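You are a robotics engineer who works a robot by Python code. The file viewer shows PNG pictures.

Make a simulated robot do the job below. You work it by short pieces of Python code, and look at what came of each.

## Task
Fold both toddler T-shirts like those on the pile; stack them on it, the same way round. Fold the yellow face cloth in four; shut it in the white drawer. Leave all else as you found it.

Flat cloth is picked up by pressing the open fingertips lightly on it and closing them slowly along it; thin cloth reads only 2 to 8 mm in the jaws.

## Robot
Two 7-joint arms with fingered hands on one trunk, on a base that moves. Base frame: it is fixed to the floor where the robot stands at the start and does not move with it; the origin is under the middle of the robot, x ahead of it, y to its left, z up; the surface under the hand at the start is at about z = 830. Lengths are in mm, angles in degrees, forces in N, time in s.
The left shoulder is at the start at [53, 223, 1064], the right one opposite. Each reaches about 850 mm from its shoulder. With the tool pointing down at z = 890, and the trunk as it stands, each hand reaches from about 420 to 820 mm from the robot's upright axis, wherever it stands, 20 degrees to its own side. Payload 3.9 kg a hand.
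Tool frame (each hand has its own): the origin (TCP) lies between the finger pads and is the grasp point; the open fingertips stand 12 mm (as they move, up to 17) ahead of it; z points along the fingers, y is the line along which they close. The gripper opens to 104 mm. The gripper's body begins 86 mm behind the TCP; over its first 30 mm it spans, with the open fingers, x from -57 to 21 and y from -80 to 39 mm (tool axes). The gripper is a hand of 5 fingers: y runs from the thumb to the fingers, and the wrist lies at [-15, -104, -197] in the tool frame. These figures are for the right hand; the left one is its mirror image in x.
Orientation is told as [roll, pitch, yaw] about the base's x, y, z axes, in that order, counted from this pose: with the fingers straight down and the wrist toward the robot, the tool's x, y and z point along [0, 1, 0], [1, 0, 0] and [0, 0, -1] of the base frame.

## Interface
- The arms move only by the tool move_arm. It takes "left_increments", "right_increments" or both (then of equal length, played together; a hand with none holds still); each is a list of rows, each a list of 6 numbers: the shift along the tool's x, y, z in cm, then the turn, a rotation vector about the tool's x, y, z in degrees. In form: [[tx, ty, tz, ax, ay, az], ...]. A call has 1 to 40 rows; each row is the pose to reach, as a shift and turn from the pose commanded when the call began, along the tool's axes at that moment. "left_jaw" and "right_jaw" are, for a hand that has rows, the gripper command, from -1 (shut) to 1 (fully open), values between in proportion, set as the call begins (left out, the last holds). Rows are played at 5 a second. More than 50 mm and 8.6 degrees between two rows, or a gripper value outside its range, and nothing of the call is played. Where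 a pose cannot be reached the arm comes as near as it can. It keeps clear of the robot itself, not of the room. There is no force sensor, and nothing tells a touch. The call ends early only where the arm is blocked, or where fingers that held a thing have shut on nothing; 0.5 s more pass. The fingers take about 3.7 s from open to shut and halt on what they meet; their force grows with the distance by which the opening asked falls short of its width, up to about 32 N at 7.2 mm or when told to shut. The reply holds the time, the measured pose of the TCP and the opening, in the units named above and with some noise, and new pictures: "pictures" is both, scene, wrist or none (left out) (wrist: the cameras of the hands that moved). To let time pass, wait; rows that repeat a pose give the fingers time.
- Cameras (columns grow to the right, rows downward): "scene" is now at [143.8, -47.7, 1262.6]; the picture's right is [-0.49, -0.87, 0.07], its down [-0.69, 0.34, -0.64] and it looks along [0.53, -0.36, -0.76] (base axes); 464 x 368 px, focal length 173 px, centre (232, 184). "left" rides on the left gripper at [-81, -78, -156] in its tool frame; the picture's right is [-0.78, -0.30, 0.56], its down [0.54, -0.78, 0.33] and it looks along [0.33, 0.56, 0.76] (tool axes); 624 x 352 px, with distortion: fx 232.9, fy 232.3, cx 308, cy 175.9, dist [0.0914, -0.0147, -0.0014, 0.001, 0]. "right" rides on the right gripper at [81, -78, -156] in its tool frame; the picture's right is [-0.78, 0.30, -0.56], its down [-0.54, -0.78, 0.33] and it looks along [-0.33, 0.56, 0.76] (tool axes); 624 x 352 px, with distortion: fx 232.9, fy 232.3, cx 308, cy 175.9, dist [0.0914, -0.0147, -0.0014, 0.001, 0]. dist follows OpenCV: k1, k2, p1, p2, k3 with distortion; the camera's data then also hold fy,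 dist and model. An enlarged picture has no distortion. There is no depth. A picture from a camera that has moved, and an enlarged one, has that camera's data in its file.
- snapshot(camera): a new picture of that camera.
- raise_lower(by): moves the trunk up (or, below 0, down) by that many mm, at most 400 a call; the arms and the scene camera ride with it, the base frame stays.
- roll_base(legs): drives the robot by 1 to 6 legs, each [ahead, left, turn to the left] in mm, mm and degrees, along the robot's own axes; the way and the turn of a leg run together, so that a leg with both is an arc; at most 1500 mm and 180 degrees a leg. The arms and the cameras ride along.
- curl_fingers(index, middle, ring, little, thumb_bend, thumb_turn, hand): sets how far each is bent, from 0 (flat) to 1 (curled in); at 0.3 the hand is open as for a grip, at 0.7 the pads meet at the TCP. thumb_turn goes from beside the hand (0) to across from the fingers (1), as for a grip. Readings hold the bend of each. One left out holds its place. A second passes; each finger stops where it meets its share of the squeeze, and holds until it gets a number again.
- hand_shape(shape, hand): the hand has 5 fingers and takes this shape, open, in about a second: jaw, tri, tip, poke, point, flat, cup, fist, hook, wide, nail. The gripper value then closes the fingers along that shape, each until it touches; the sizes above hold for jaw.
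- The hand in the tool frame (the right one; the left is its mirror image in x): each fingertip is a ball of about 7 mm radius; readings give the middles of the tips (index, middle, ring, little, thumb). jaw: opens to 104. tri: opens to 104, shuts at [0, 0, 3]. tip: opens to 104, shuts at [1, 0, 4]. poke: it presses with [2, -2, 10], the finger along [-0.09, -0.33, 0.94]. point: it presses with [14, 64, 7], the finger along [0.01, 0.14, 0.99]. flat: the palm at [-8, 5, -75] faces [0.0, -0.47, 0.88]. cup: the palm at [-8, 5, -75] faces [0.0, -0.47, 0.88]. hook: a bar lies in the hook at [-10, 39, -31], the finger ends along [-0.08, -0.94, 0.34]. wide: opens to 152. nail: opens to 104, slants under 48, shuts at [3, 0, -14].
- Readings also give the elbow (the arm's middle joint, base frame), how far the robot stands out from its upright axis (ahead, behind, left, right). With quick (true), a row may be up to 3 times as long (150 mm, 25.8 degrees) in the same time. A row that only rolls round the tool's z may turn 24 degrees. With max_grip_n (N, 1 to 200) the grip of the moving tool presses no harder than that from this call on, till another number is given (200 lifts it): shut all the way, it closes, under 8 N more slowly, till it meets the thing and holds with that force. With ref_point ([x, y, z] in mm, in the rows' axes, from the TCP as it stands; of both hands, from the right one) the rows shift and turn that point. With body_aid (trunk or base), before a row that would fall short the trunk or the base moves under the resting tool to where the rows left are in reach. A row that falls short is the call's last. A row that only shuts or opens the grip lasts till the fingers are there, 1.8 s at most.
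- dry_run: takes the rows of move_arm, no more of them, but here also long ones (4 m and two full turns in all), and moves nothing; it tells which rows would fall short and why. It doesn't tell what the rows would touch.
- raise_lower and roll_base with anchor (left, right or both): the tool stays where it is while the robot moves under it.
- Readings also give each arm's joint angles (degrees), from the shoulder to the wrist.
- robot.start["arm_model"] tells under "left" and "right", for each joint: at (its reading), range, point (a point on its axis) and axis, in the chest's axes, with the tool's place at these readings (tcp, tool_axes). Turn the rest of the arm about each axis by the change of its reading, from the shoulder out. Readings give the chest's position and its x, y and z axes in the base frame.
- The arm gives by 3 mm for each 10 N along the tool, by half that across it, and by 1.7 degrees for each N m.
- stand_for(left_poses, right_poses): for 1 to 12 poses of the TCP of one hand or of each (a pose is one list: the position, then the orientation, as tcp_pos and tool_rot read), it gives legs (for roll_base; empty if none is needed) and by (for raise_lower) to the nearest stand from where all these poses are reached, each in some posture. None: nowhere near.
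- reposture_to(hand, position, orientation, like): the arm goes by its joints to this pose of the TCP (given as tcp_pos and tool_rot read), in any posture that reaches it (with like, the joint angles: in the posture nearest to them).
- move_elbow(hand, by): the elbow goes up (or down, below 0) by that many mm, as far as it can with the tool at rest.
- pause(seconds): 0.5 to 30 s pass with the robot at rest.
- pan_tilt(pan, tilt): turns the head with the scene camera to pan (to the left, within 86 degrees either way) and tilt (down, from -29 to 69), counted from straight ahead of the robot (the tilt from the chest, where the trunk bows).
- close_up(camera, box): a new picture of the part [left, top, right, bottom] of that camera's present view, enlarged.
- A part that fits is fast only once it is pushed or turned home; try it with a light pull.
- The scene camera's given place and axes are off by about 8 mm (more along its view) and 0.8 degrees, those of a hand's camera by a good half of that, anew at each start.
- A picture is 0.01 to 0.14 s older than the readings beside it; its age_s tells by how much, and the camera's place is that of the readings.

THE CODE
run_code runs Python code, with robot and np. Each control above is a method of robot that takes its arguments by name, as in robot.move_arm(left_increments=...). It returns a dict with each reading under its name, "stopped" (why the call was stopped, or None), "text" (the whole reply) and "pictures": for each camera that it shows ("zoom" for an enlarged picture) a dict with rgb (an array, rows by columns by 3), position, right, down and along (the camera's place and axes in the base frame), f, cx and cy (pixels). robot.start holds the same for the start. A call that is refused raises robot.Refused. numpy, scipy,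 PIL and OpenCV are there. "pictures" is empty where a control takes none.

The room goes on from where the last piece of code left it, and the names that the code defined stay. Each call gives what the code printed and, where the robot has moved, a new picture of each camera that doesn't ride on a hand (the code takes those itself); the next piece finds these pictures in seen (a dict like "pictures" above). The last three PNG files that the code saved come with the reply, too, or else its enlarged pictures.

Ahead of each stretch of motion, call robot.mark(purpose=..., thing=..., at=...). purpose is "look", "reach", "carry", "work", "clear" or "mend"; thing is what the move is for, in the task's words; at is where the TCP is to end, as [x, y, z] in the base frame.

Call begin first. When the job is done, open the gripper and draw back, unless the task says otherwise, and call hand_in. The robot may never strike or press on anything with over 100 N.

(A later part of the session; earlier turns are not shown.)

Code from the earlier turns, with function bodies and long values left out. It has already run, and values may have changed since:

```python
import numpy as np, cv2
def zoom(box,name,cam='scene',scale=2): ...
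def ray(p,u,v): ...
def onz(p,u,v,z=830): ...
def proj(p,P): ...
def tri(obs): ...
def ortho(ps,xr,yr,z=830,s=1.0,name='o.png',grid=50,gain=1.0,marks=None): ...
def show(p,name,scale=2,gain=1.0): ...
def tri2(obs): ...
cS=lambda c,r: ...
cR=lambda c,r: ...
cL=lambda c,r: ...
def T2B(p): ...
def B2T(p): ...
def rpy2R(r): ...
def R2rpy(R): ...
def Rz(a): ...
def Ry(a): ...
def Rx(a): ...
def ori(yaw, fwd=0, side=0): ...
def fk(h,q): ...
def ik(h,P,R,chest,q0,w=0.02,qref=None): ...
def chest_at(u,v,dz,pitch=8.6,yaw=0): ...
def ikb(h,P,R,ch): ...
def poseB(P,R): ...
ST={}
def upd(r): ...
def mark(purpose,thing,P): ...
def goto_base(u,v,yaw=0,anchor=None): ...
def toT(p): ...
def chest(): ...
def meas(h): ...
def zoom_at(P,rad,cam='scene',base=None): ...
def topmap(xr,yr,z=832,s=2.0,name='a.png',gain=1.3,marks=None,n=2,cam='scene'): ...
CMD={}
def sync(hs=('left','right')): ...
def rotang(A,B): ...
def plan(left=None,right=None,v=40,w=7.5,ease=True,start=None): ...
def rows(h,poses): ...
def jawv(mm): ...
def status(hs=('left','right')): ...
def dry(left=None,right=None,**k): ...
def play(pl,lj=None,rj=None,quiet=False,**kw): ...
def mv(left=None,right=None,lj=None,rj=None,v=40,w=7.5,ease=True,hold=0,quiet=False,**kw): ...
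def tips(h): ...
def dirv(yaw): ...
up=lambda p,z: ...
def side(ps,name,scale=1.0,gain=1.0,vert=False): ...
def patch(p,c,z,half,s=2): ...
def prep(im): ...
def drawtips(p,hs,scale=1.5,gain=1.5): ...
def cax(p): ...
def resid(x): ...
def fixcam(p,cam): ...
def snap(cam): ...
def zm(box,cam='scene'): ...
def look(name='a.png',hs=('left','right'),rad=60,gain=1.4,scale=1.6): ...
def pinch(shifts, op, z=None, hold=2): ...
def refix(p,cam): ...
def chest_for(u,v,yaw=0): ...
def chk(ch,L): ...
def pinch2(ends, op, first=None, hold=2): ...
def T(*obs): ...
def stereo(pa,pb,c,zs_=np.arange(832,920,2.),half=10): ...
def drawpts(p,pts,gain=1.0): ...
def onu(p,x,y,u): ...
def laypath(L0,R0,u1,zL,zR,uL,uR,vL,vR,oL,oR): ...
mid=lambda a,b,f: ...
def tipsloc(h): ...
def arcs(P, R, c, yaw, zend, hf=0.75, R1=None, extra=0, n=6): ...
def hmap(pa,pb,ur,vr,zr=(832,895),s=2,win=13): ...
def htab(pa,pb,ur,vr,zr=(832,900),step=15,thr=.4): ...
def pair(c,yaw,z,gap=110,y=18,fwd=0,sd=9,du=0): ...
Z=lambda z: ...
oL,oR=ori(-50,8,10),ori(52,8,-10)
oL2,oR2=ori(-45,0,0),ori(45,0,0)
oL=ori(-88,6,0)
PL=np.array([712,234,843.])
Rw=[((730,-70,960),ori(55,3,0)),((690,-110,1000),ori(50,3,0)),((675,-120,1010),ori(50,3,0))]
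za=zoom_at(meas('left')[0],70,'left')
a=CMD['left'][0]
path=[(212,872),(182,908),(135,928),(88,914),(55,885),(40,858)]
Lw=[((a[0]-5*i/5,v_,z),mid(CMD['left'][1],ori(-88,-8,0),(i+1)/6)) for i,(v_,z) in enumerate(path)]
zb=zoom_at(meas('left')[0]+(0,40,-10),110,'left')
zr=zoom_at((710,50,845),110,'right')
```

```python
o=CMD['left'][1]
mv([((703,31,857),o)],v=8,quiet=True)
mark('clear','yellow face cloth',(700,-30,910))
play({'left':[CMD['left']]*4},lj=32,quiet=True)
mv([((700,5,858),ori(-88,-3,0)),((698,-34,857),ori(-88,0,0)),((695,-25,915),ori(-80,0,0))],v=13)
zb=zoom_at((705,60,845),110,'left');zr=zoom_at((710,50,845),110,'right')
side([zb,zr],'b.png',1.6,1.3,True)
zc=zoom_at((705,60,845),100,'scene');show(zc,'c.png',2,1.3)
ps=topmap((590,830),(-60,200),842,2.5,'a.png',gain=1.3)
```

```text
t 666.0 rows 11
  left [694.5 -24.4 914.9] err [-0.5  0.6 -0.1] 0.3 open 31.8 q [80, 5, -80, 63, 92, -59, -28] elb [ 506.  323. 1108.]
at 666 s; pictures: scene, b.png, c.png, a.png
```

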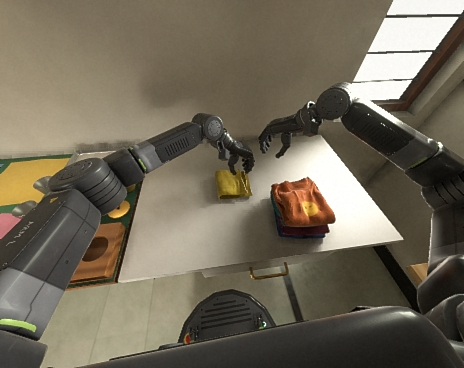

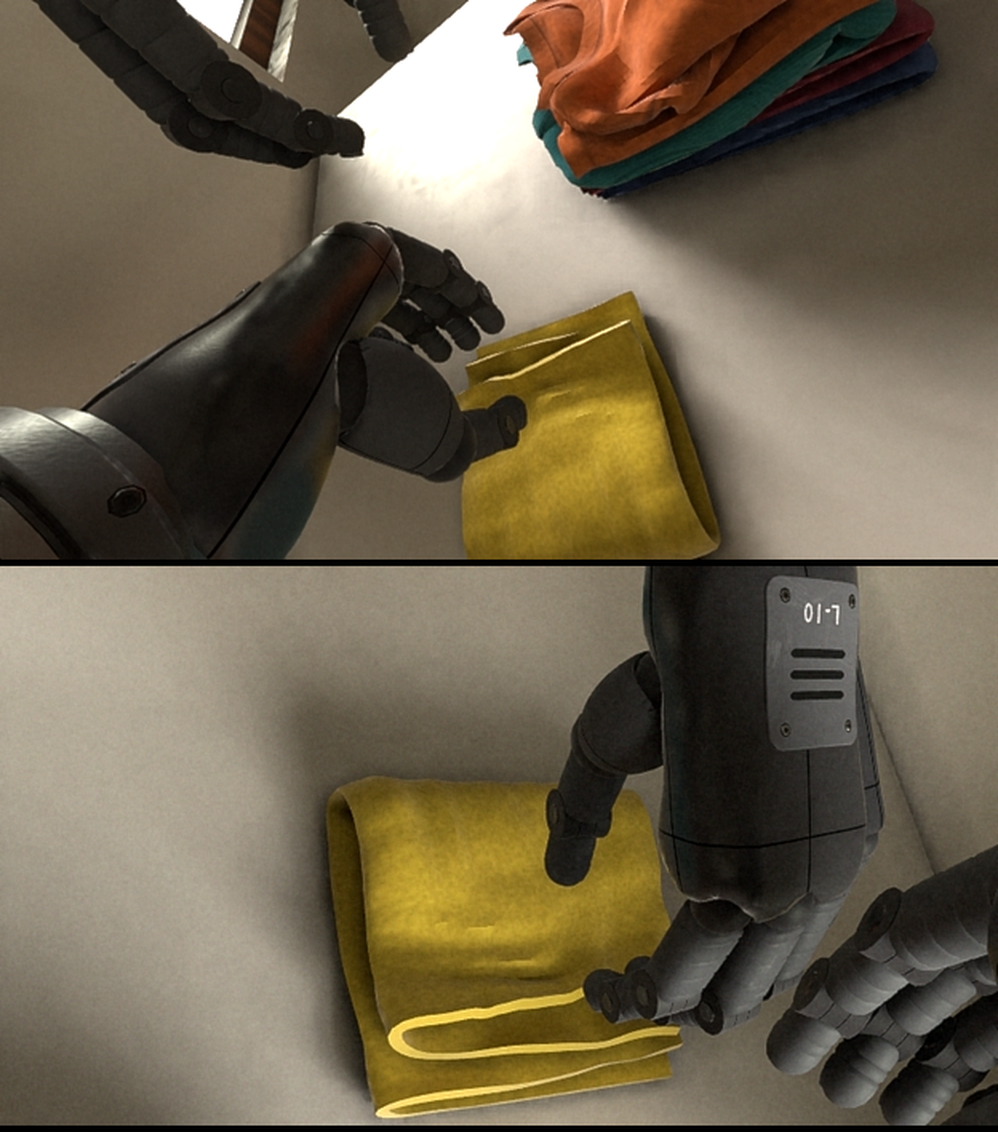

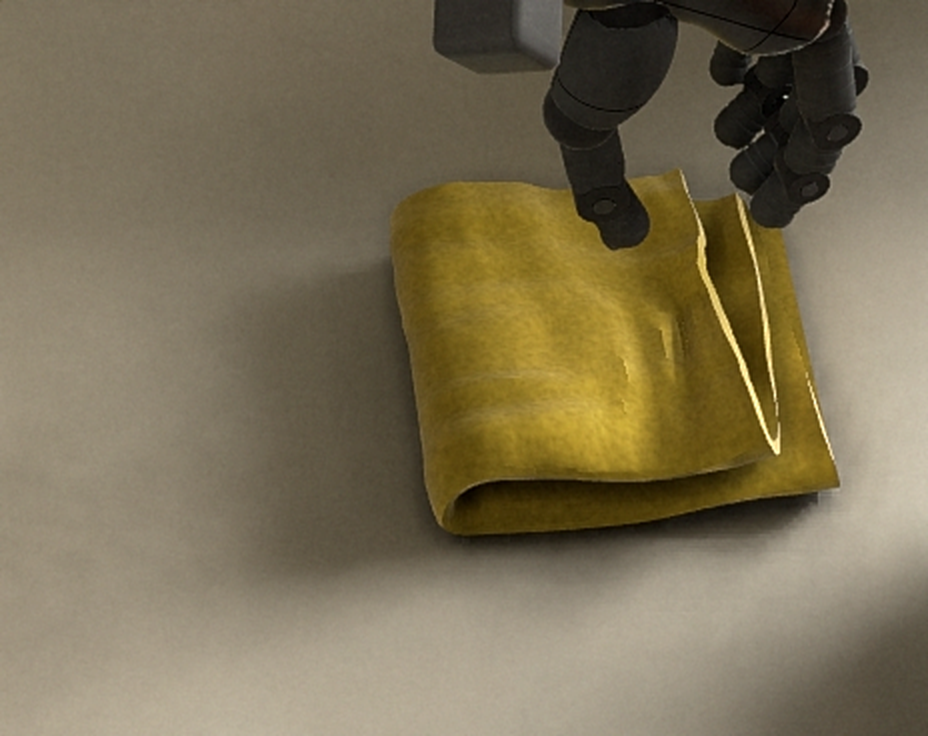

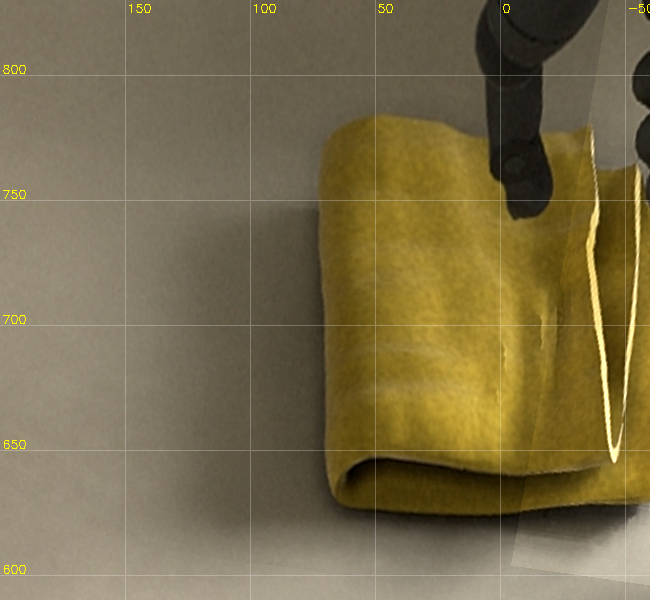

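```python
c1=onz(zr,380/1.6,(1115-566)/1.6,835);c2=onz(zr,672/1.6,(1078-566)/1.6,834);print(c1.round(1),c2.round(1))
T((zr,400,1050-566,1.6),(zc,777,452,2),(zb,630,322,1.6));T((zr,378,1112-566,1.6),(zc,838,487,2),(zb,633,293,1.6))
ev=np.interp(695,[c1[0],c2[0]],[c1[1],c2[1]]);print(ev)
o=ori(-90,-4,0)
PL=np.array([690,ev-8-1+47,846.])
mark('work','yellow face cloth top half',PL)
mv([(PL+(0,-6,45),o),(PL+(0,-3,16),o),(PL,o)],lj=80,v=14,hold=3)
print(tips('left')[[0,1,2,4]].round(1))
za=zoom_at((695,-20,845),90,'left');zr0=zoom_at((700,0,845),90,'right')
n=5;pl={'left':[(PL+(0,-12*min(1,(k+1.5)/4),-.3*min(1,k/3)),ori(-90,-4-1.5*min(1,k/3),0)) for k in range(n)]}
play(pl,lj=56)
print(tips('left')[[0,1,2,4]].round(1))
zb=zoom_at((695,-20,845),90,'left');zr=zoom_at((700,0,845),90,'right')
side([za,zb],'b.png',1.6,1.3,True);side([zr0,zr],'c.png',1.6,1.3,True)
ps=topmap((590,830),(-110,130),842,2.5,'a.png',gain=1.3)
```

```text
[632.8 -62.4 835. ] [755.1 -69.8 834. ]
[638.1 -43.2 852.5] [0.8, 0.4, 1.1]
[630.7 -62.6 841.4] [0.5, 0.7, 0.9]
-66.16591044488425
t 668.5 rows 10
  left [689.2 -28.5 848.3] err [-0.8 -0.3  2.3] 0.3 open 83.1 q [77, -2, -85, 50, 98, -60, -46] elb [ 501.  286. 1090.]
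[[683.2 -75.3 840.3]
 [699.8 -74.7 841.3]
 [717.8 -75.2 844.5]
 [690.4  18.8 848.3]]
t 670.1 rows 5
  left [689.8 -41.5 848.4] err [-0.2 -1.3  2.7] 0.1 open 26.1 q [78, -5, -86, 46, 98, -60, -46] elb [ 500.  267. 1093.]
[[685.1 -57.6 844.1]
 [700.  -58.1 843.8]
 [718.9 -56.3 846.7]
 [689.  -27.  850.3]]
at 670 s; pictures: scene, b.png, c.png, a.png
```

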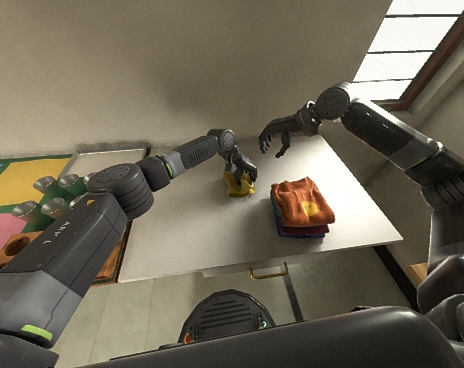

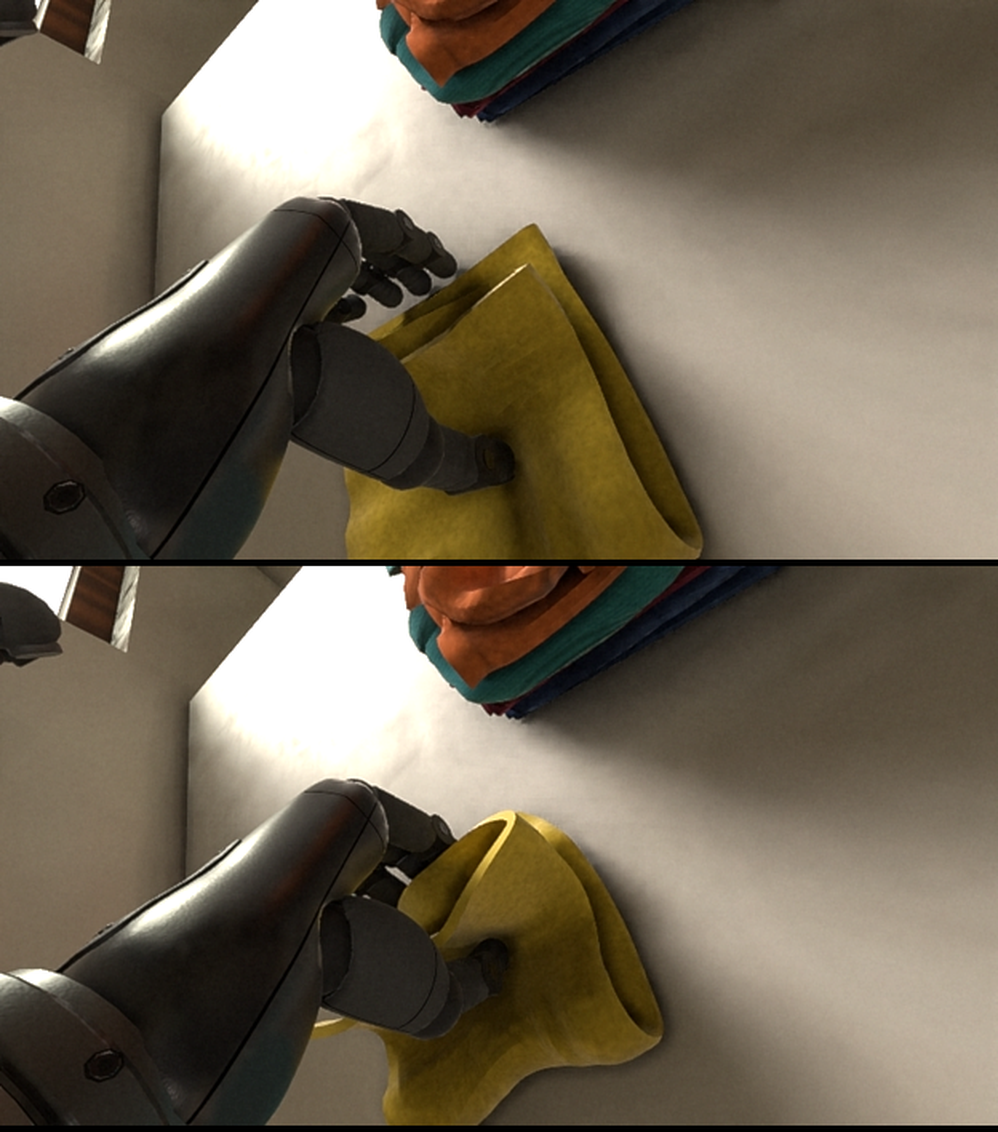

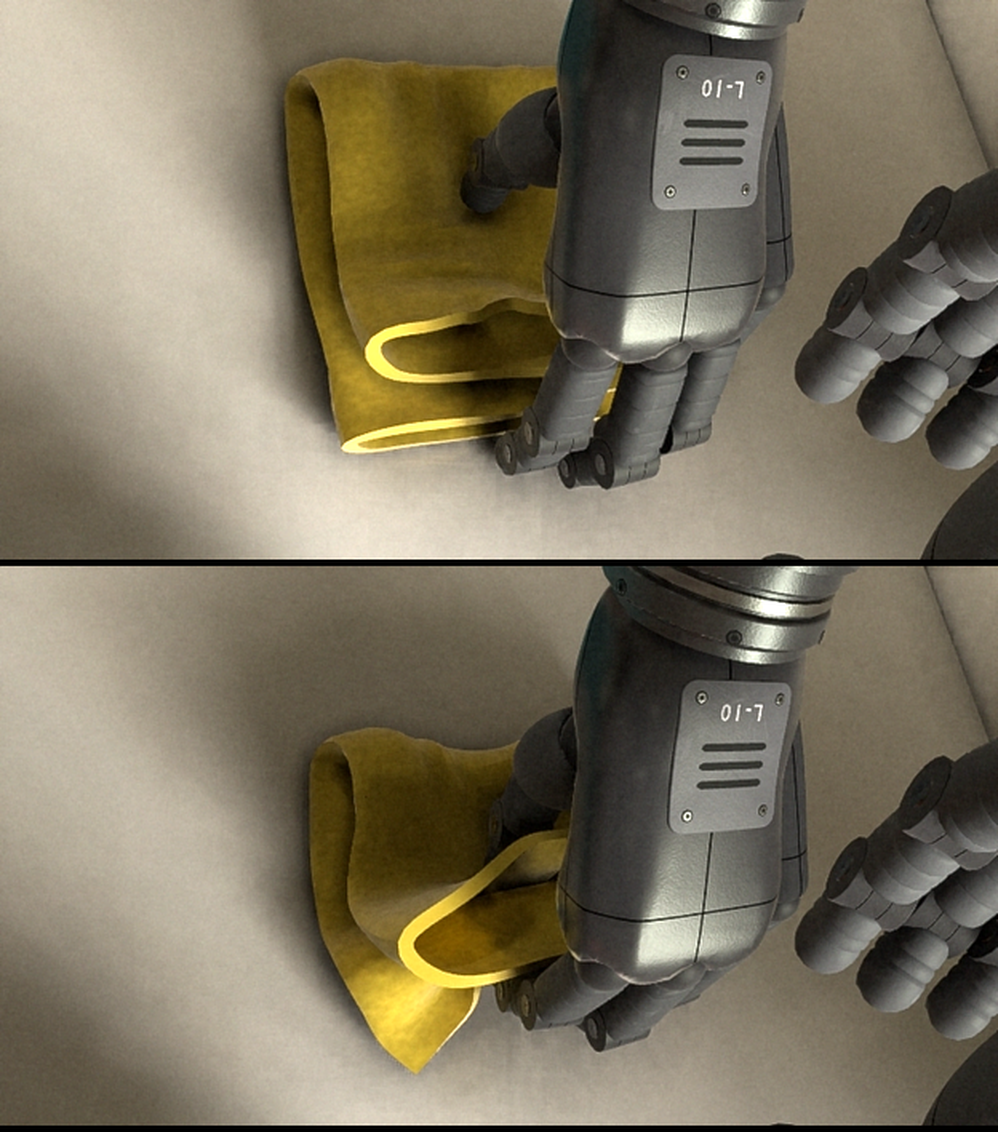

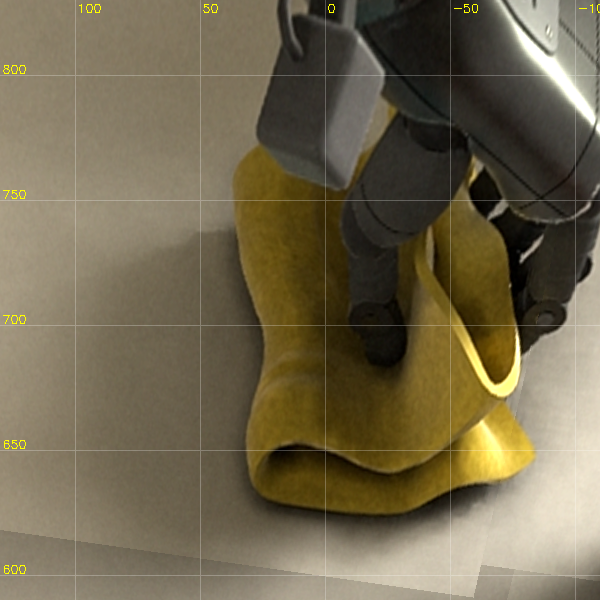

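```python
status()
print(tips('left'))
ps=snap('scene'); pl_=snap('left'); pr_=snap('right')
z1=zoom_at((690,-20,850),130,'scene')
side([pl_,pr_],'/tmp/a.png',1.6,1.0,True)
show(z1,'/tmp/b.png',1.5,1.0)
show(ps,'/tmp/c.png',2,1.0)
```

```text
left [689.8 -41.5 848.4] err [-0.2 -1.3  2.7] 0.1 open 26.1 q [78, -5, -86, 46, 98, -60, -46] elb [ 500.  267. 1093.]
  right [ 675.  -120.3 1009.8] err [ 0.  -0.3 -0.2] 0.2 open 31.8 q [75, 56, -61, 100, 89, -66, -9] elb [ 378. -393. 1124.]
[[685.09854726 -57.55906458 844.14872929]
 [699.99800097 -58.12505611 843.76671777]
 [718.9028591  -56.29993015 846.72226412]
 [731.32378416 -58.84155781 858.51127382]
 [689.00412637 -27.00783597 850.29843516]]
at 670 s; pictures: a.png, b.png, c.png
```

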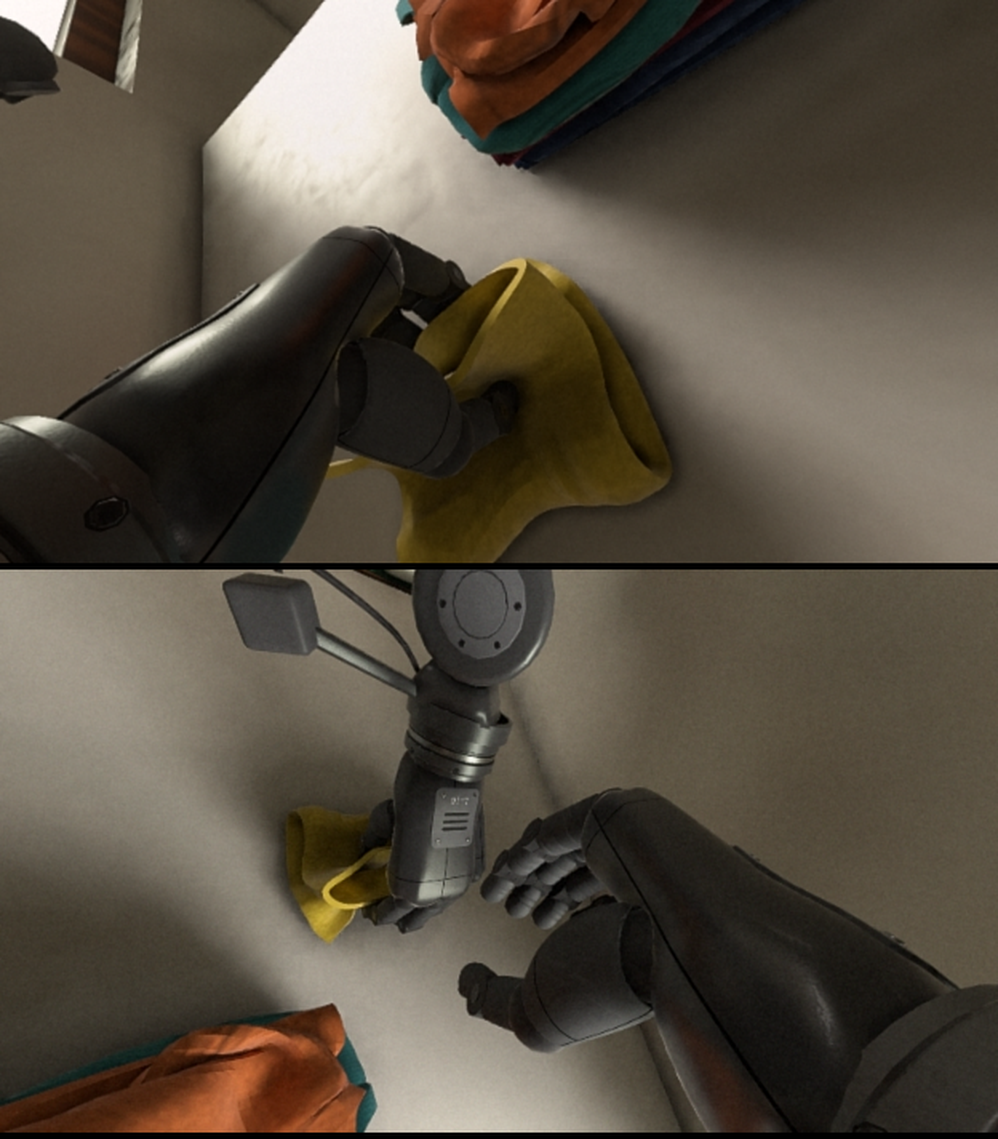

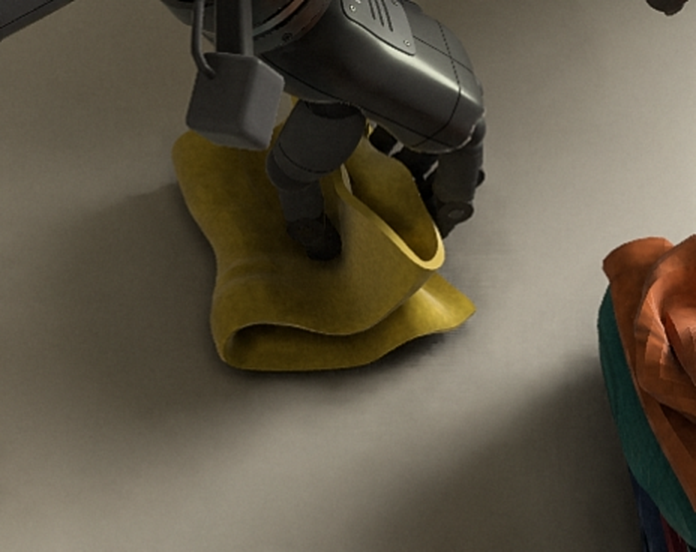

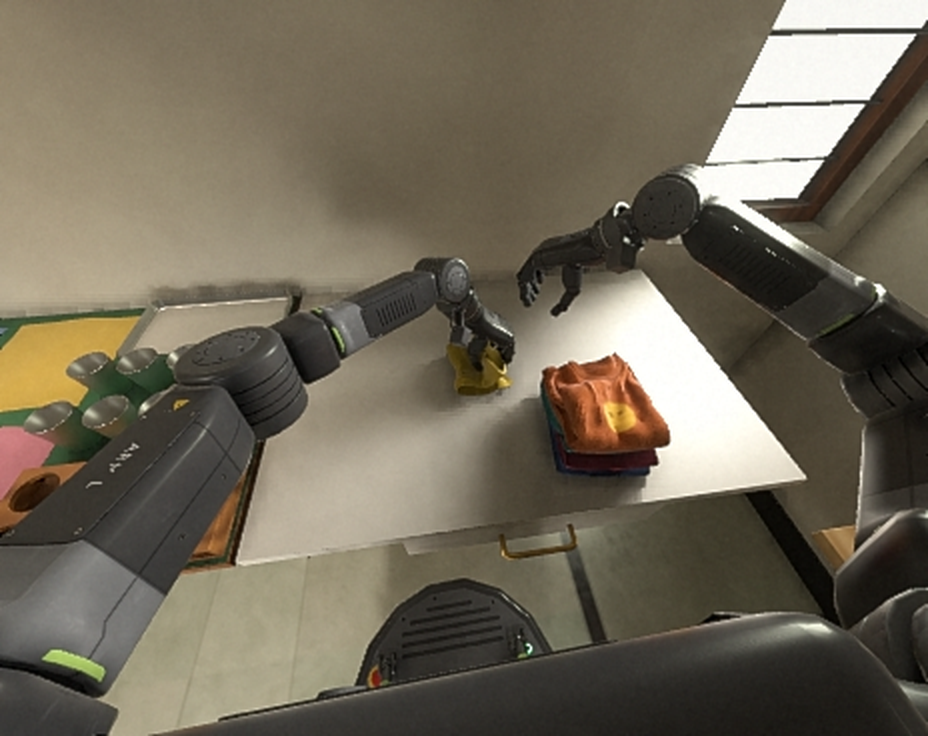

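```python
za=zoom_at((680,-40,850),75,'scene'); zb=zoom_at((690,-45,850),90,'right'); zc=zoom_at((690,-50,850),80,'left')
show(za,'/tmp/a.png',1.8,1.6); show(zb,'/tmp/b.png',1.6,1.8); show(zc,'/tmp/c.png',1.6,1.8)
import inspect
```

```text
at 670 s; pictures: a.png, b.png, c.png
```

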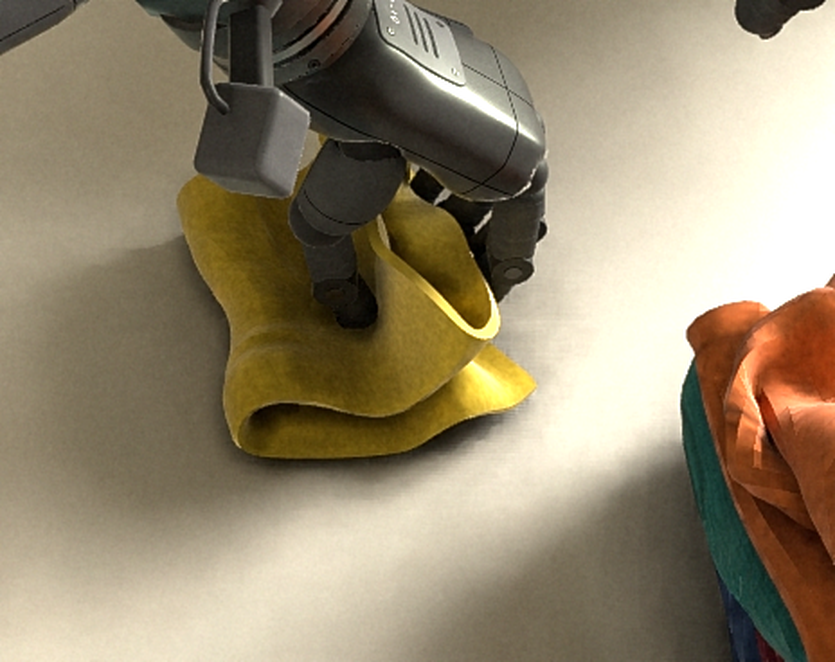

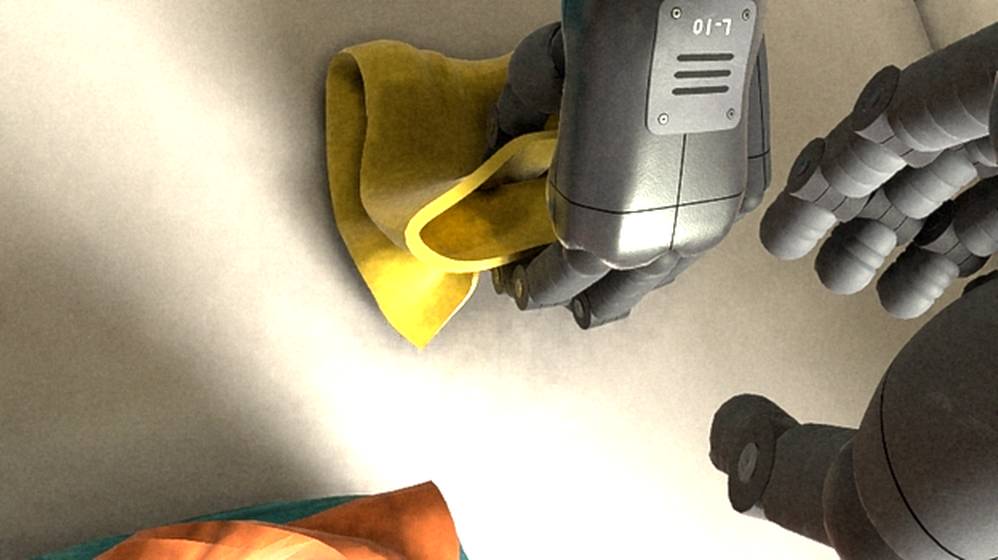

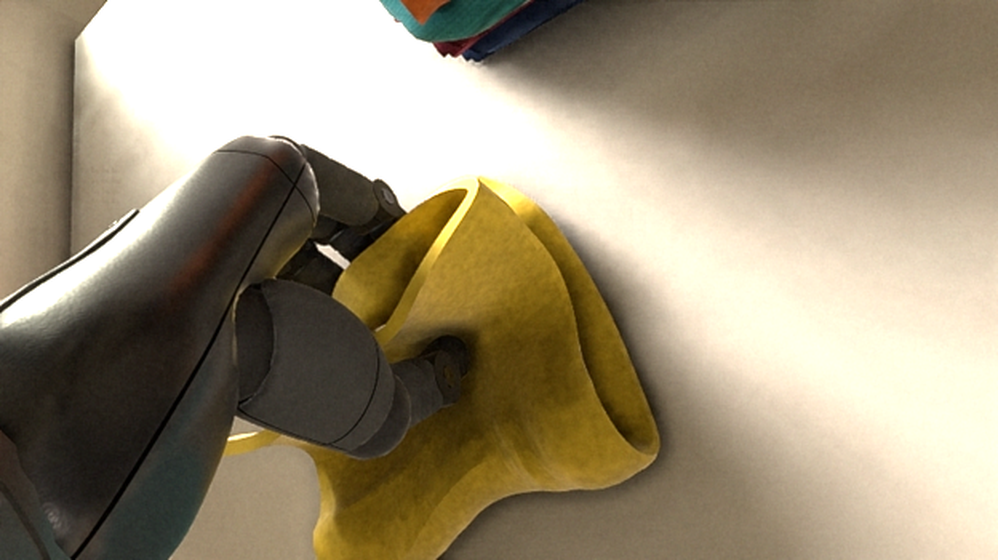

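```python
print('bottom corner',T((za,535,383,1.8),(zb,420,347,1.6)))
print('top corner',T((za,492,335,1.8),(zb,412,250,1.6),(zc,478,182,1.6)))
print('fold',T((za,240,440,1.8),(zb,335,58,1.6),(zc,655,445,1.6)))
print('top low',T((za,380,415,1.8),(zb,365,195,1.6)))
for x,y in [(535,383),(470,418),(410,450),(330,458),(250,457)]:
    print((x,y),onz(za,x/1.8,y/1.8,837).round())
```

```text
[647.4 -83.4 843.5] [0.5, 0.5]
bottom corner [647.42950328 -83.44881188 843.54899321]
[639.  -59.4 884.9] [1.6, 0.3, 1.4]
top corner [639.04313583 -59.43990359 884.90378165]
[637.4  27.2 844.3] [0.8, 0.5, 1.3]
fold [637.35502984  27.1956193  844.28240782]
[640.3 -24.9 843. ] [1.7, 1.7]
top low [640.30938853 -24.94347863 842.97333574]
(535, 383) [652. -85. 837.]
(470, 418) [640. -58. 837.]
(410, 450) [629. -33. 837.]
(330, 458) [629.  -4. 837.]
(250, 457) [634.  25. 837.]
at 670 s; pictures: none, as the robot has not moved
```

```python
pH0=zoom_at((360,-55,775),130,'scene'); ps0=ps
mark('reach','yellow face cloth',(690,-33,845))
pinch2({'left':((690,-33,844.5),ori(-90,-14,0))},30,first={'left':(np.array([690,-40,844.5]),ori(-90,-9,0))},hold=3)
status(); print(tips('left').round())
mark('carry','yellow face cloth',(680,0,965))
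mv(left=[((690,-25,885),ori(-90,-12,0)),((680,0,965),ori(-90,-4,0))],right=[],v=25)
status()
za=zoom_at((680,0,920),130,'scene'); zb=zoom_at((680,0,920),130,'right'); zc=zoom_at((680,0,930),110,'left')
show(za,'/tmp/a.png',1.6,1.6); side([zb,zc],'/tmp/b.png',1.6,1.6,True); show(pH0,'/tmp/c.png',1.8,1.3)
```

```text
t 672.5 rows 8
  left [690.  -34.6 847.9] err [ 0.  -1.6  3.4] 0.4 open 4.2 q [80, -9, -88, 41, 95, -65, -44] elb [ 497.  242. 1106.]
  left [690.  -34.6 847.9] err [ 0.  -1.6  3.4] 0.4 open 4.2 q [80, -9, -88, 41, 95, -65, -44] elb [ 497.  242. 1106.]
  right [ 675.1 -119.6 1010. ] err [ 0.1  0.4 -0. ] 0.2 open 31.8 q [75, 56, -61, 100, 89, -66, -9] elb [ 378. -392. 1124.]
[[682. -45. 840.]
 [700. -42. 841.]
 [718. -37. 847.]
 [733. -40. 859.]
 [687. -22. 849.]]
t 674.5 rows 7
  left [6.798e+02 8.000e-01 9.658e+02] err [-0.2  0.8  0.8] 0.2 open 0.0 q [87, 7, -81, 65, 100, -68, -36] elb [ 511.  335. 1147.]
  left [6.798e+02 8.000e-01 9.658e+02] err [-0.2  0.8  0.8] 0.2 open 0.0 q [87, 7, -81, 65, 100, -68, -36] elb [ 511.  335. 1147.]
  right [ 675.2 -119.6 1009.9] err [ 0.2  0.4 -0.1] 0.2 open 31.8 q [75, 56, -61, 100, 89, -66, -9] elb [ 378. -393. 1124.]
at 675 s; pictures: scene, a.png, b.png, c.png
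```

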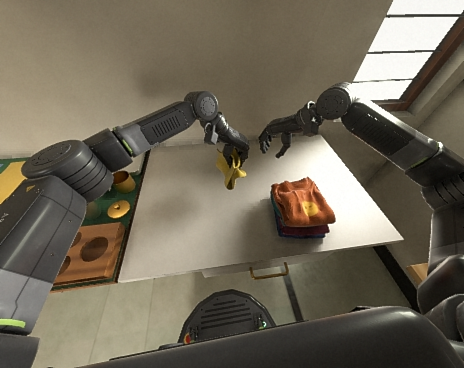

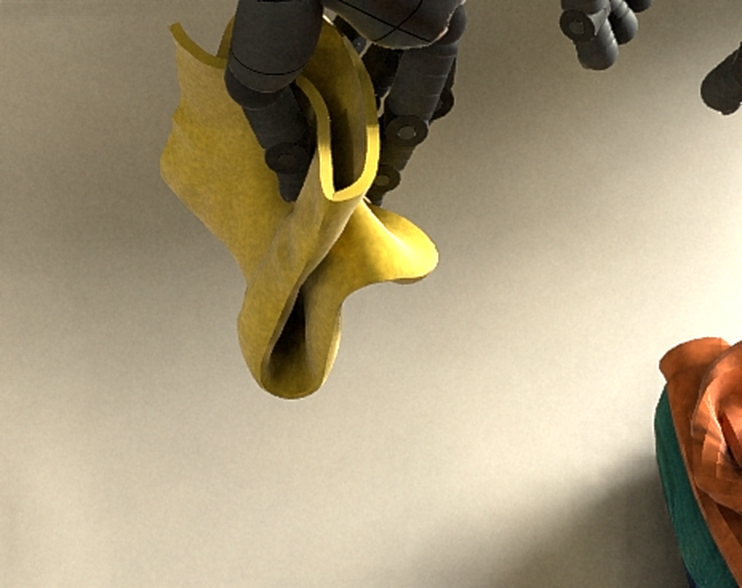

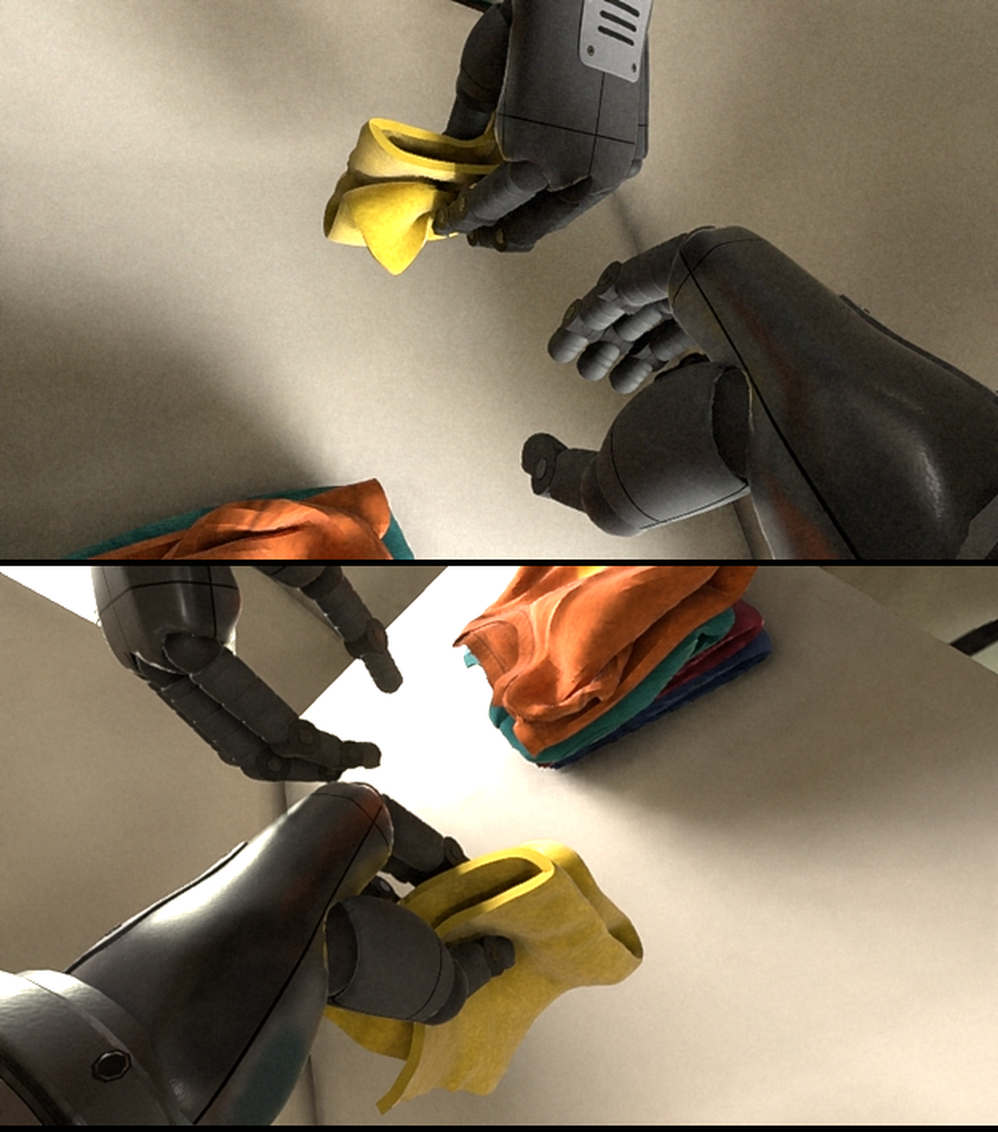

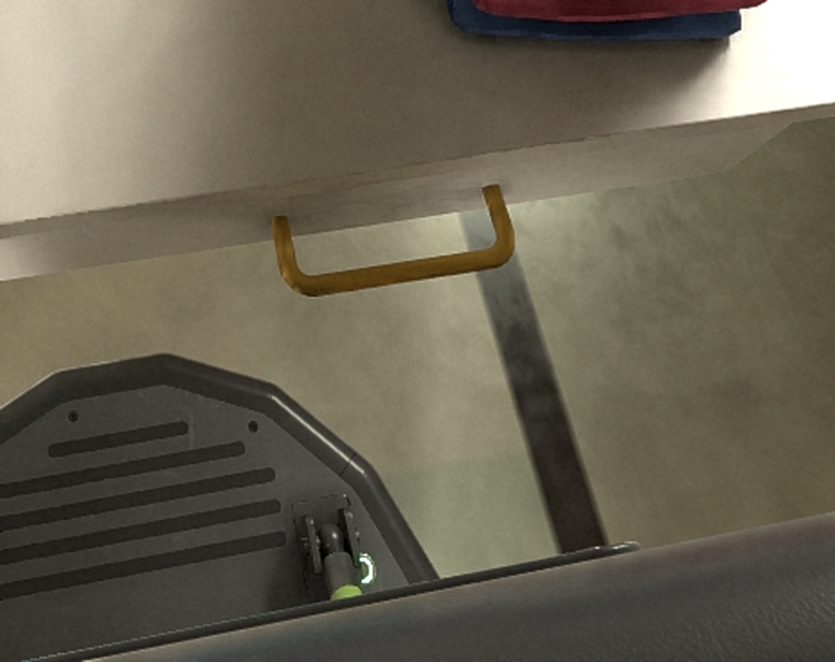

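```python
print({k:v for k,v in ST.items() if k not in ('text','pictures')})
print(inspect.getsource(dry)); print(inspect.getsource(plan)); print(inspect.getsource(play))
for x,y in [(280,218),(490,187),(300,283),(505,252)]:
    print([onz(pH0,x/1.8,y/1.8,z).round() for z in (750,770,790)])
bar=np.array([355,-55,770.]);hk=np.array([-10,39,-31.])
for u0,tr in [(-100,100),(-150,100),(-150,0),(-220,0),(-150,-100)]:
  for fw in (70,50):
    off=np.array([164-u0,0,100-tr]);R=ori(0,fw,0);P=bar-R@hk+off
    r=dry([],[(P+[-40,0,150],ori(15,45,0)),(P+[0,0,50],R),(P,R),(P+[-120,0,0],R),(P+[-180,0,0],R),(P+[-240,0,0],R)])
    print(u0,tr,fw,r['text'][:260].replace('\n',' '))
```

```text
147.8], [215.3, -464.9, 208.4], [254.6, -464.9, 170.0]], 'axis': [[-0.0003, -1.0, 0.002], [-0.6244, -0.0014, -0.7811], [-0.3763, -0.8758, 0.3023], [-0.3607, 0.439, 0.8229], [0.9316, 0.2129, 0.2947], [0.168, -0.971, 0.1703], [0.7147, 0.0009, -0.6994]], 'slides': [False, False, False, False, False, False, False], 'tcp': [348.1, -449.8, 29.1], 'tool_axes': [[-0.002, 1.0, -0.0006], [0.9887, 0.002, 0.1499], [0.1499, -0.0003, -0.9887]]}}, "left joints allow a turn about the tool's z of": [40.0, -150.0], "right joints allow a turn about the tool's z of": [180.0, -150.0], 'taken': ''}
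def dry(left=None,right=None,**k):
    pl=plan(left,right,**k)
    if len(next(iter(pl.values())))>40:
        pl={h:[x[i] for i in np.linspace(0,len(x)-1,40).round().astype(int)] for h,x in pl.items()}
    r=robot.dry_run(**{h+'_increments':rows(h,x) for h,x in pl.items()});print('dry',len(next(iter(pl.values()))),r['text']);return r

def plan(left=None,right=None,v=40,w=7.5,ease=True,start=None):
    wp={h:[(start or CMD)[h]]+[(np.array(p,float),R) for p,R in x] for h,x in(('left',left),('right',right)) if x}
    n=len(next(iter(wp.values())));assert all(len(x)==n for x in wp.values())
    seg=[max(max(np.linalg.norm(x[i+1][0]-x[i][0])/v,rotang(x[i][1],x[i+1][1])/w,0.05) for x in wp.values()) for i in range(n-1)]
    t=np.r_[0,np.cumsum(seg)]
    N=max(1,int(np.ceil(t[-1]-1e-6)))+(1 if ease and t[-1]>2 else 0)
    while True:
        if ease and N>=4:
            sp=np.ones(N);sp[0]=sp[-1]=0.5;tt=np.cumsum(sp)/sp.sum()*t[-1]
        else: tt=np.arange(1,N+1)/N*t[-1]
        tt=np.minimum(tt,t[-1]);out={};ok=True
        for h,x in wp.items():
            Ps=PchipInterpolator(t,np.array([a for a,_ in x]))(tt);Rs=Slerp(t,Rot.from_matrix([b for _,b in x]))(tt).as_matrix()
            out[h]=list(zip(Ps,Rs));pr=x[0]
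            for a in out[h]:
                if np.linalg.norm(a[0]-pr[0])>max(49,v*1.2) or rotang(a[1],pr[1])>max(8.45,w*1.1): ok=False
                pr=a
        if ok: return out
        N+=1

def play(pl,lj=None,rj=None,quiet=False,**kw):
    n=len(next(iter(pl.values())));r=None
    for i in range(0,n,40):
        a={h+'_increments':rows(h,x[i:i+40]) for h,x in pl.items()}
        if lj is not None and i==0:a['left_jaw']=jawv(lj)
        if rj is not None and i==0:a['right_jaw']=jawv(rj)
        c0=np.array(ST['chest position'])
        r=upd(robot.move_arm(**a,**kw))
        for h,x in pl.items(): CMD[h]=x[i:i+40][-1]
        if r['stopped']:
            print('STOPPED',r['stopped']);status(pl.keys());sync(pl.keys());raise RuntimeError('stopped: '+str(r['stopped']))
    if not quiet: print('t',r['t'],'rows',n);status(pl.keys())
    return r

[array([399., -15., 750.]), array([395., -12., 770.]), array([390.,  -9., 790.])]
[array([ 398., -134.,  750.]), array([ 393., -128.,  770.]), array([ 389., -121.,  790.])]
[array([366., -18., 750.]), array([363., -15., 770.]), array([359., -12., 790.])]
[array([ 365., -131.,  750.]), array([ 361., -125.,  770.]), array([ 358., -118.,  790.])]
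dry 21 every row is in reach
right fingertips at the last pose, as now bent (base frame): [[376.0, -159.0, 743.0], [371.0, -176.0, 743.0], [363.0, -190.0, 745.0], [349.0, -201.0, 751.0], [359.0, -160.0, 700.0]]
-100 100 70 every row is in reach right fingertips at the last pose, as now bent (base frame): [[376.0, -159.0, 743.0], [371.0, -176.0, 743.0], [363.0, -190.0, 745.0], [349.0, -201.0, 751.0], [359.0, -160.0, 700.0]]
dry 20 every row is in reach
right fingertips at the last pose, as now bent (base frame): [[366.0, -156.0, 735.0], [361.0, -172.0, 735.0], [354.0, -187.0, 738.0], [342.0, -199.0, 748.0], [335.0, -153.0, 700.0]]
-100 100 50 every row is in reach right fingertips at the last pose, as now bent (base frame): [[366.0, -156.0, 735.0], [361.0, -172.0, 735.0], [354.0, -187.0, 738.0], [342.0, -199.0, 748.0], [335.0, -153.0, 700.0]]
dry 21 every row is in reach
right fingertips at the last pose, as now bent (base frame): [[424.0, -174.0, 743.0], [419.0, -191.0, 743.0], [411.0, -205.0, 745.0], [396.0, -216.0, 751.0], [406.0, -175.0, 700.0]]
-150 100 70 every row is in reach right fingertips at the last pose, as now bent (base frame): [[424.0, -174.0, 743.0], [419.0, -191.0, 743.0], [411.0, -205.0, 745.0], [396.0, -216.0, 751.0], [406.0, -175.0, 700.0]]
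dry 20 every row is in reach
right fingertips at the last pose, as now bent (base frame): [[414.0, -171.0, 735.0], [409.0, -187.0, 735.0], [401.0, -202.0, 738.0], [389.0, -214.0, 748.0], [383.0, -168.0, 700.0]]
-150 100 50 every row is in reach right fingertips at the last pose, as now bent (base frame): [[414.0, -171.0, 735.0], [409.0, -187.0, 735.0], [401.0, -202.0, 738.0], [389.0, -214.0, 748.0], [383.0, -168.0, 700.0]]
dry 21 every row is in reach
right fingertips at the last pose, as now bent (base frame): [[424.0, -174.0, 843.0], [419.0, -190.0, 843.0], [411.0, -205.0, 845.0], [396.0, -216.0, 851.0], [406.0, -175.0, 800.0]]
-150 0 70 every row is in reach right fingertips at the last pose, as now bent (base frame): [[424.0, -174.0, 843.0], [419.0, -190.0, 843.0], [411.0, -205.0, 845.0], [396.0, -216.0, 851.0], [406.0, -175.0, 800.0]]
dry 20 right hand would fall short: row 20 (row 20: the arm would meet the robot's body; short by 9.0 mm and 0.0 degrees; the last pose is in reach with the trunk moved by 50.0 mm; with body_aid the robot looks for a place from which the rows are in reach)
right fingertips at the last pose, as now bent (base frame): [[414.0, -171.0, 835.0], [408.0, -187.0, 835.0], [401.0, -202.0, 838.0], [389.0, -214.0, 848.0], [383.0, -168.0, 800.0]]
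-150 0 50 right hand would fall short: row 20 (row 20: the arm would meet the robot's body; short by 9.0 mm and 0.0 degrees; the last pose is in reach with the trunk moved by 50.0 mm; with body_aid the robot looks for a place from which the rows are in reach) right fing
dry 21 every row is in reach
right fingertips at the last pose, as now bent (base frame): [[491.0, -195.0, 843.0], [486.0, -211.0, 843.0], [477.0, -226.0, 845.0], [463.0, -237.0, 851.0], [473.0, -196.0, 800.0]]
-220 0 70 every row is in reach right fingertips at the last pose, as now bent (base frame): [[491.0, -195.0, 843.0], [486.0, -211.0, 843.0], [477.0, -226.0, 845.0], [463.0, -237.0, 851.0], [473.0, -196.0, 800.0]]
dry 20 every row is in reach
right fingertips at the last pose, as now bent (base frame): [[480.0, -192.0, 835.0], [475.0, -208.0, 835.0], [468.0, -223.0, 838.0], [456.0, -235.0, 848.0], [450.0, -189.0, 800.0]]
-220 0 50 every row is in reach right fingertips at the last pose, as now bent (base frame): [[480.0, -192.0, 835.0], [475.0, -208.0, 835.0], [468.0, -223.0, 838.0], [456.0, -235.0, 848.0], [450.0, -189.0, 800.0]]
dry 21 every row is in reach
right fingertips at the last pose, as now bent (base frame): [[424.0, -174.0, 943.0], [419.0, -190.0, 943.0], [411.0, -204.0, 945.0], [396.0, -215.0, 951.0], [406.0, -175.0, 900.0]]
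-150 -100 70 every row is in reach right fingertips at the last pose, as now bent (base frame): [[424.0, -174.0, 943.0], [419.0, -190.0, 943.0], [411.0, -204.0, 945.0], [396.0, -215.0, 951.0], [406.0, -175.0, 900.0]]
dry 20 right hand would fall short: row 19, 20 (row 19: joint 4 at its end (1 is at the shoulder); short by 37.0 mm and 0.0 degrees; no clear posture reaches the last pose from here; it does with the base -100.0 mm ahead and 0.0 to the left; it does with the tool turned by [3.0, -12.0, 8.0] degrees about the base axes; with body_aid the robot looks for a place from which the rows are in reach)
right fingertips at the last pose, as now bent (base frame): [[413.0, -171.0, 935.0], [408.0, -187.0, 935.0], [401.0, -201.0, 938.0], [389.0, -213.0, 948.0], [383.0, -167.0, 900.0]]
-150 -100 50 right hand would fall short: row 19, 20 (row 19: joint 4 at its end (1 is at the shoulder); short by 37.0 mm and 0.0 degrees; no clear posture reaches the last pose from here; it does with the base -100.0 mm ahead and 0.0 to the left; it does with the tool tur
at 675 s; pictures: scene
```

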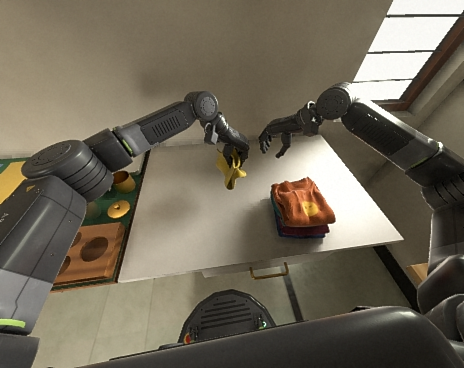

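```python
print([ (k,v) for k,v in ST.items() if 'stand' in k or 'reach' in k])
off=np.array([164+120,0,0])
r=dry([(np.array(P)+off,ori(-90,f,0)) for P,f in [((290,40,950),-4),((275,40,820),-4),((275,10,790),-10),((275,-40,735),-14)]],[])
mark('carry','yellow face cloth',(396,0,965))
goto_base(-120,93); sync(); status()
pH1=zoom_at((370,-70,775),110,'scene'); ps1=snap('scene')
show(pH1,'/tmp/a.png',1.8,1.3); show(ps1,'/tmp/b.png',2,1.2)
```

```text
[('stands out', [580.0, 370.0, 310.0, 560.0])]
dry 11 every row is in reach
left fingertips at the last pose, as now bent (base frame): [[512.0, -211.0, 727.0], [529.0, -215.0, 727.0], [548.0, -215.0, 734.0], [561.0, -223.0, 746.0], [523.0, -192.0, 735.0]]
base [-123.   94.    0.] 0.0 None
  left [ 3.931e+02 -2.000e-01  9.650e+02] err [0. 0. 0.] 0.0 open 0.0 q [87, 7, -81, 64, 100, -68, -36] elb [ 226.  334. 1146.]
  right [ 388.2 -120.4 1009.6] err [0. 0. 0.] 0.0 open 31.8 q [75, 56, -61, 100, 89, -66, -9] elb [  89. -392. 1124.]
at 677 s; pictures: scene, a.png, b.png
```

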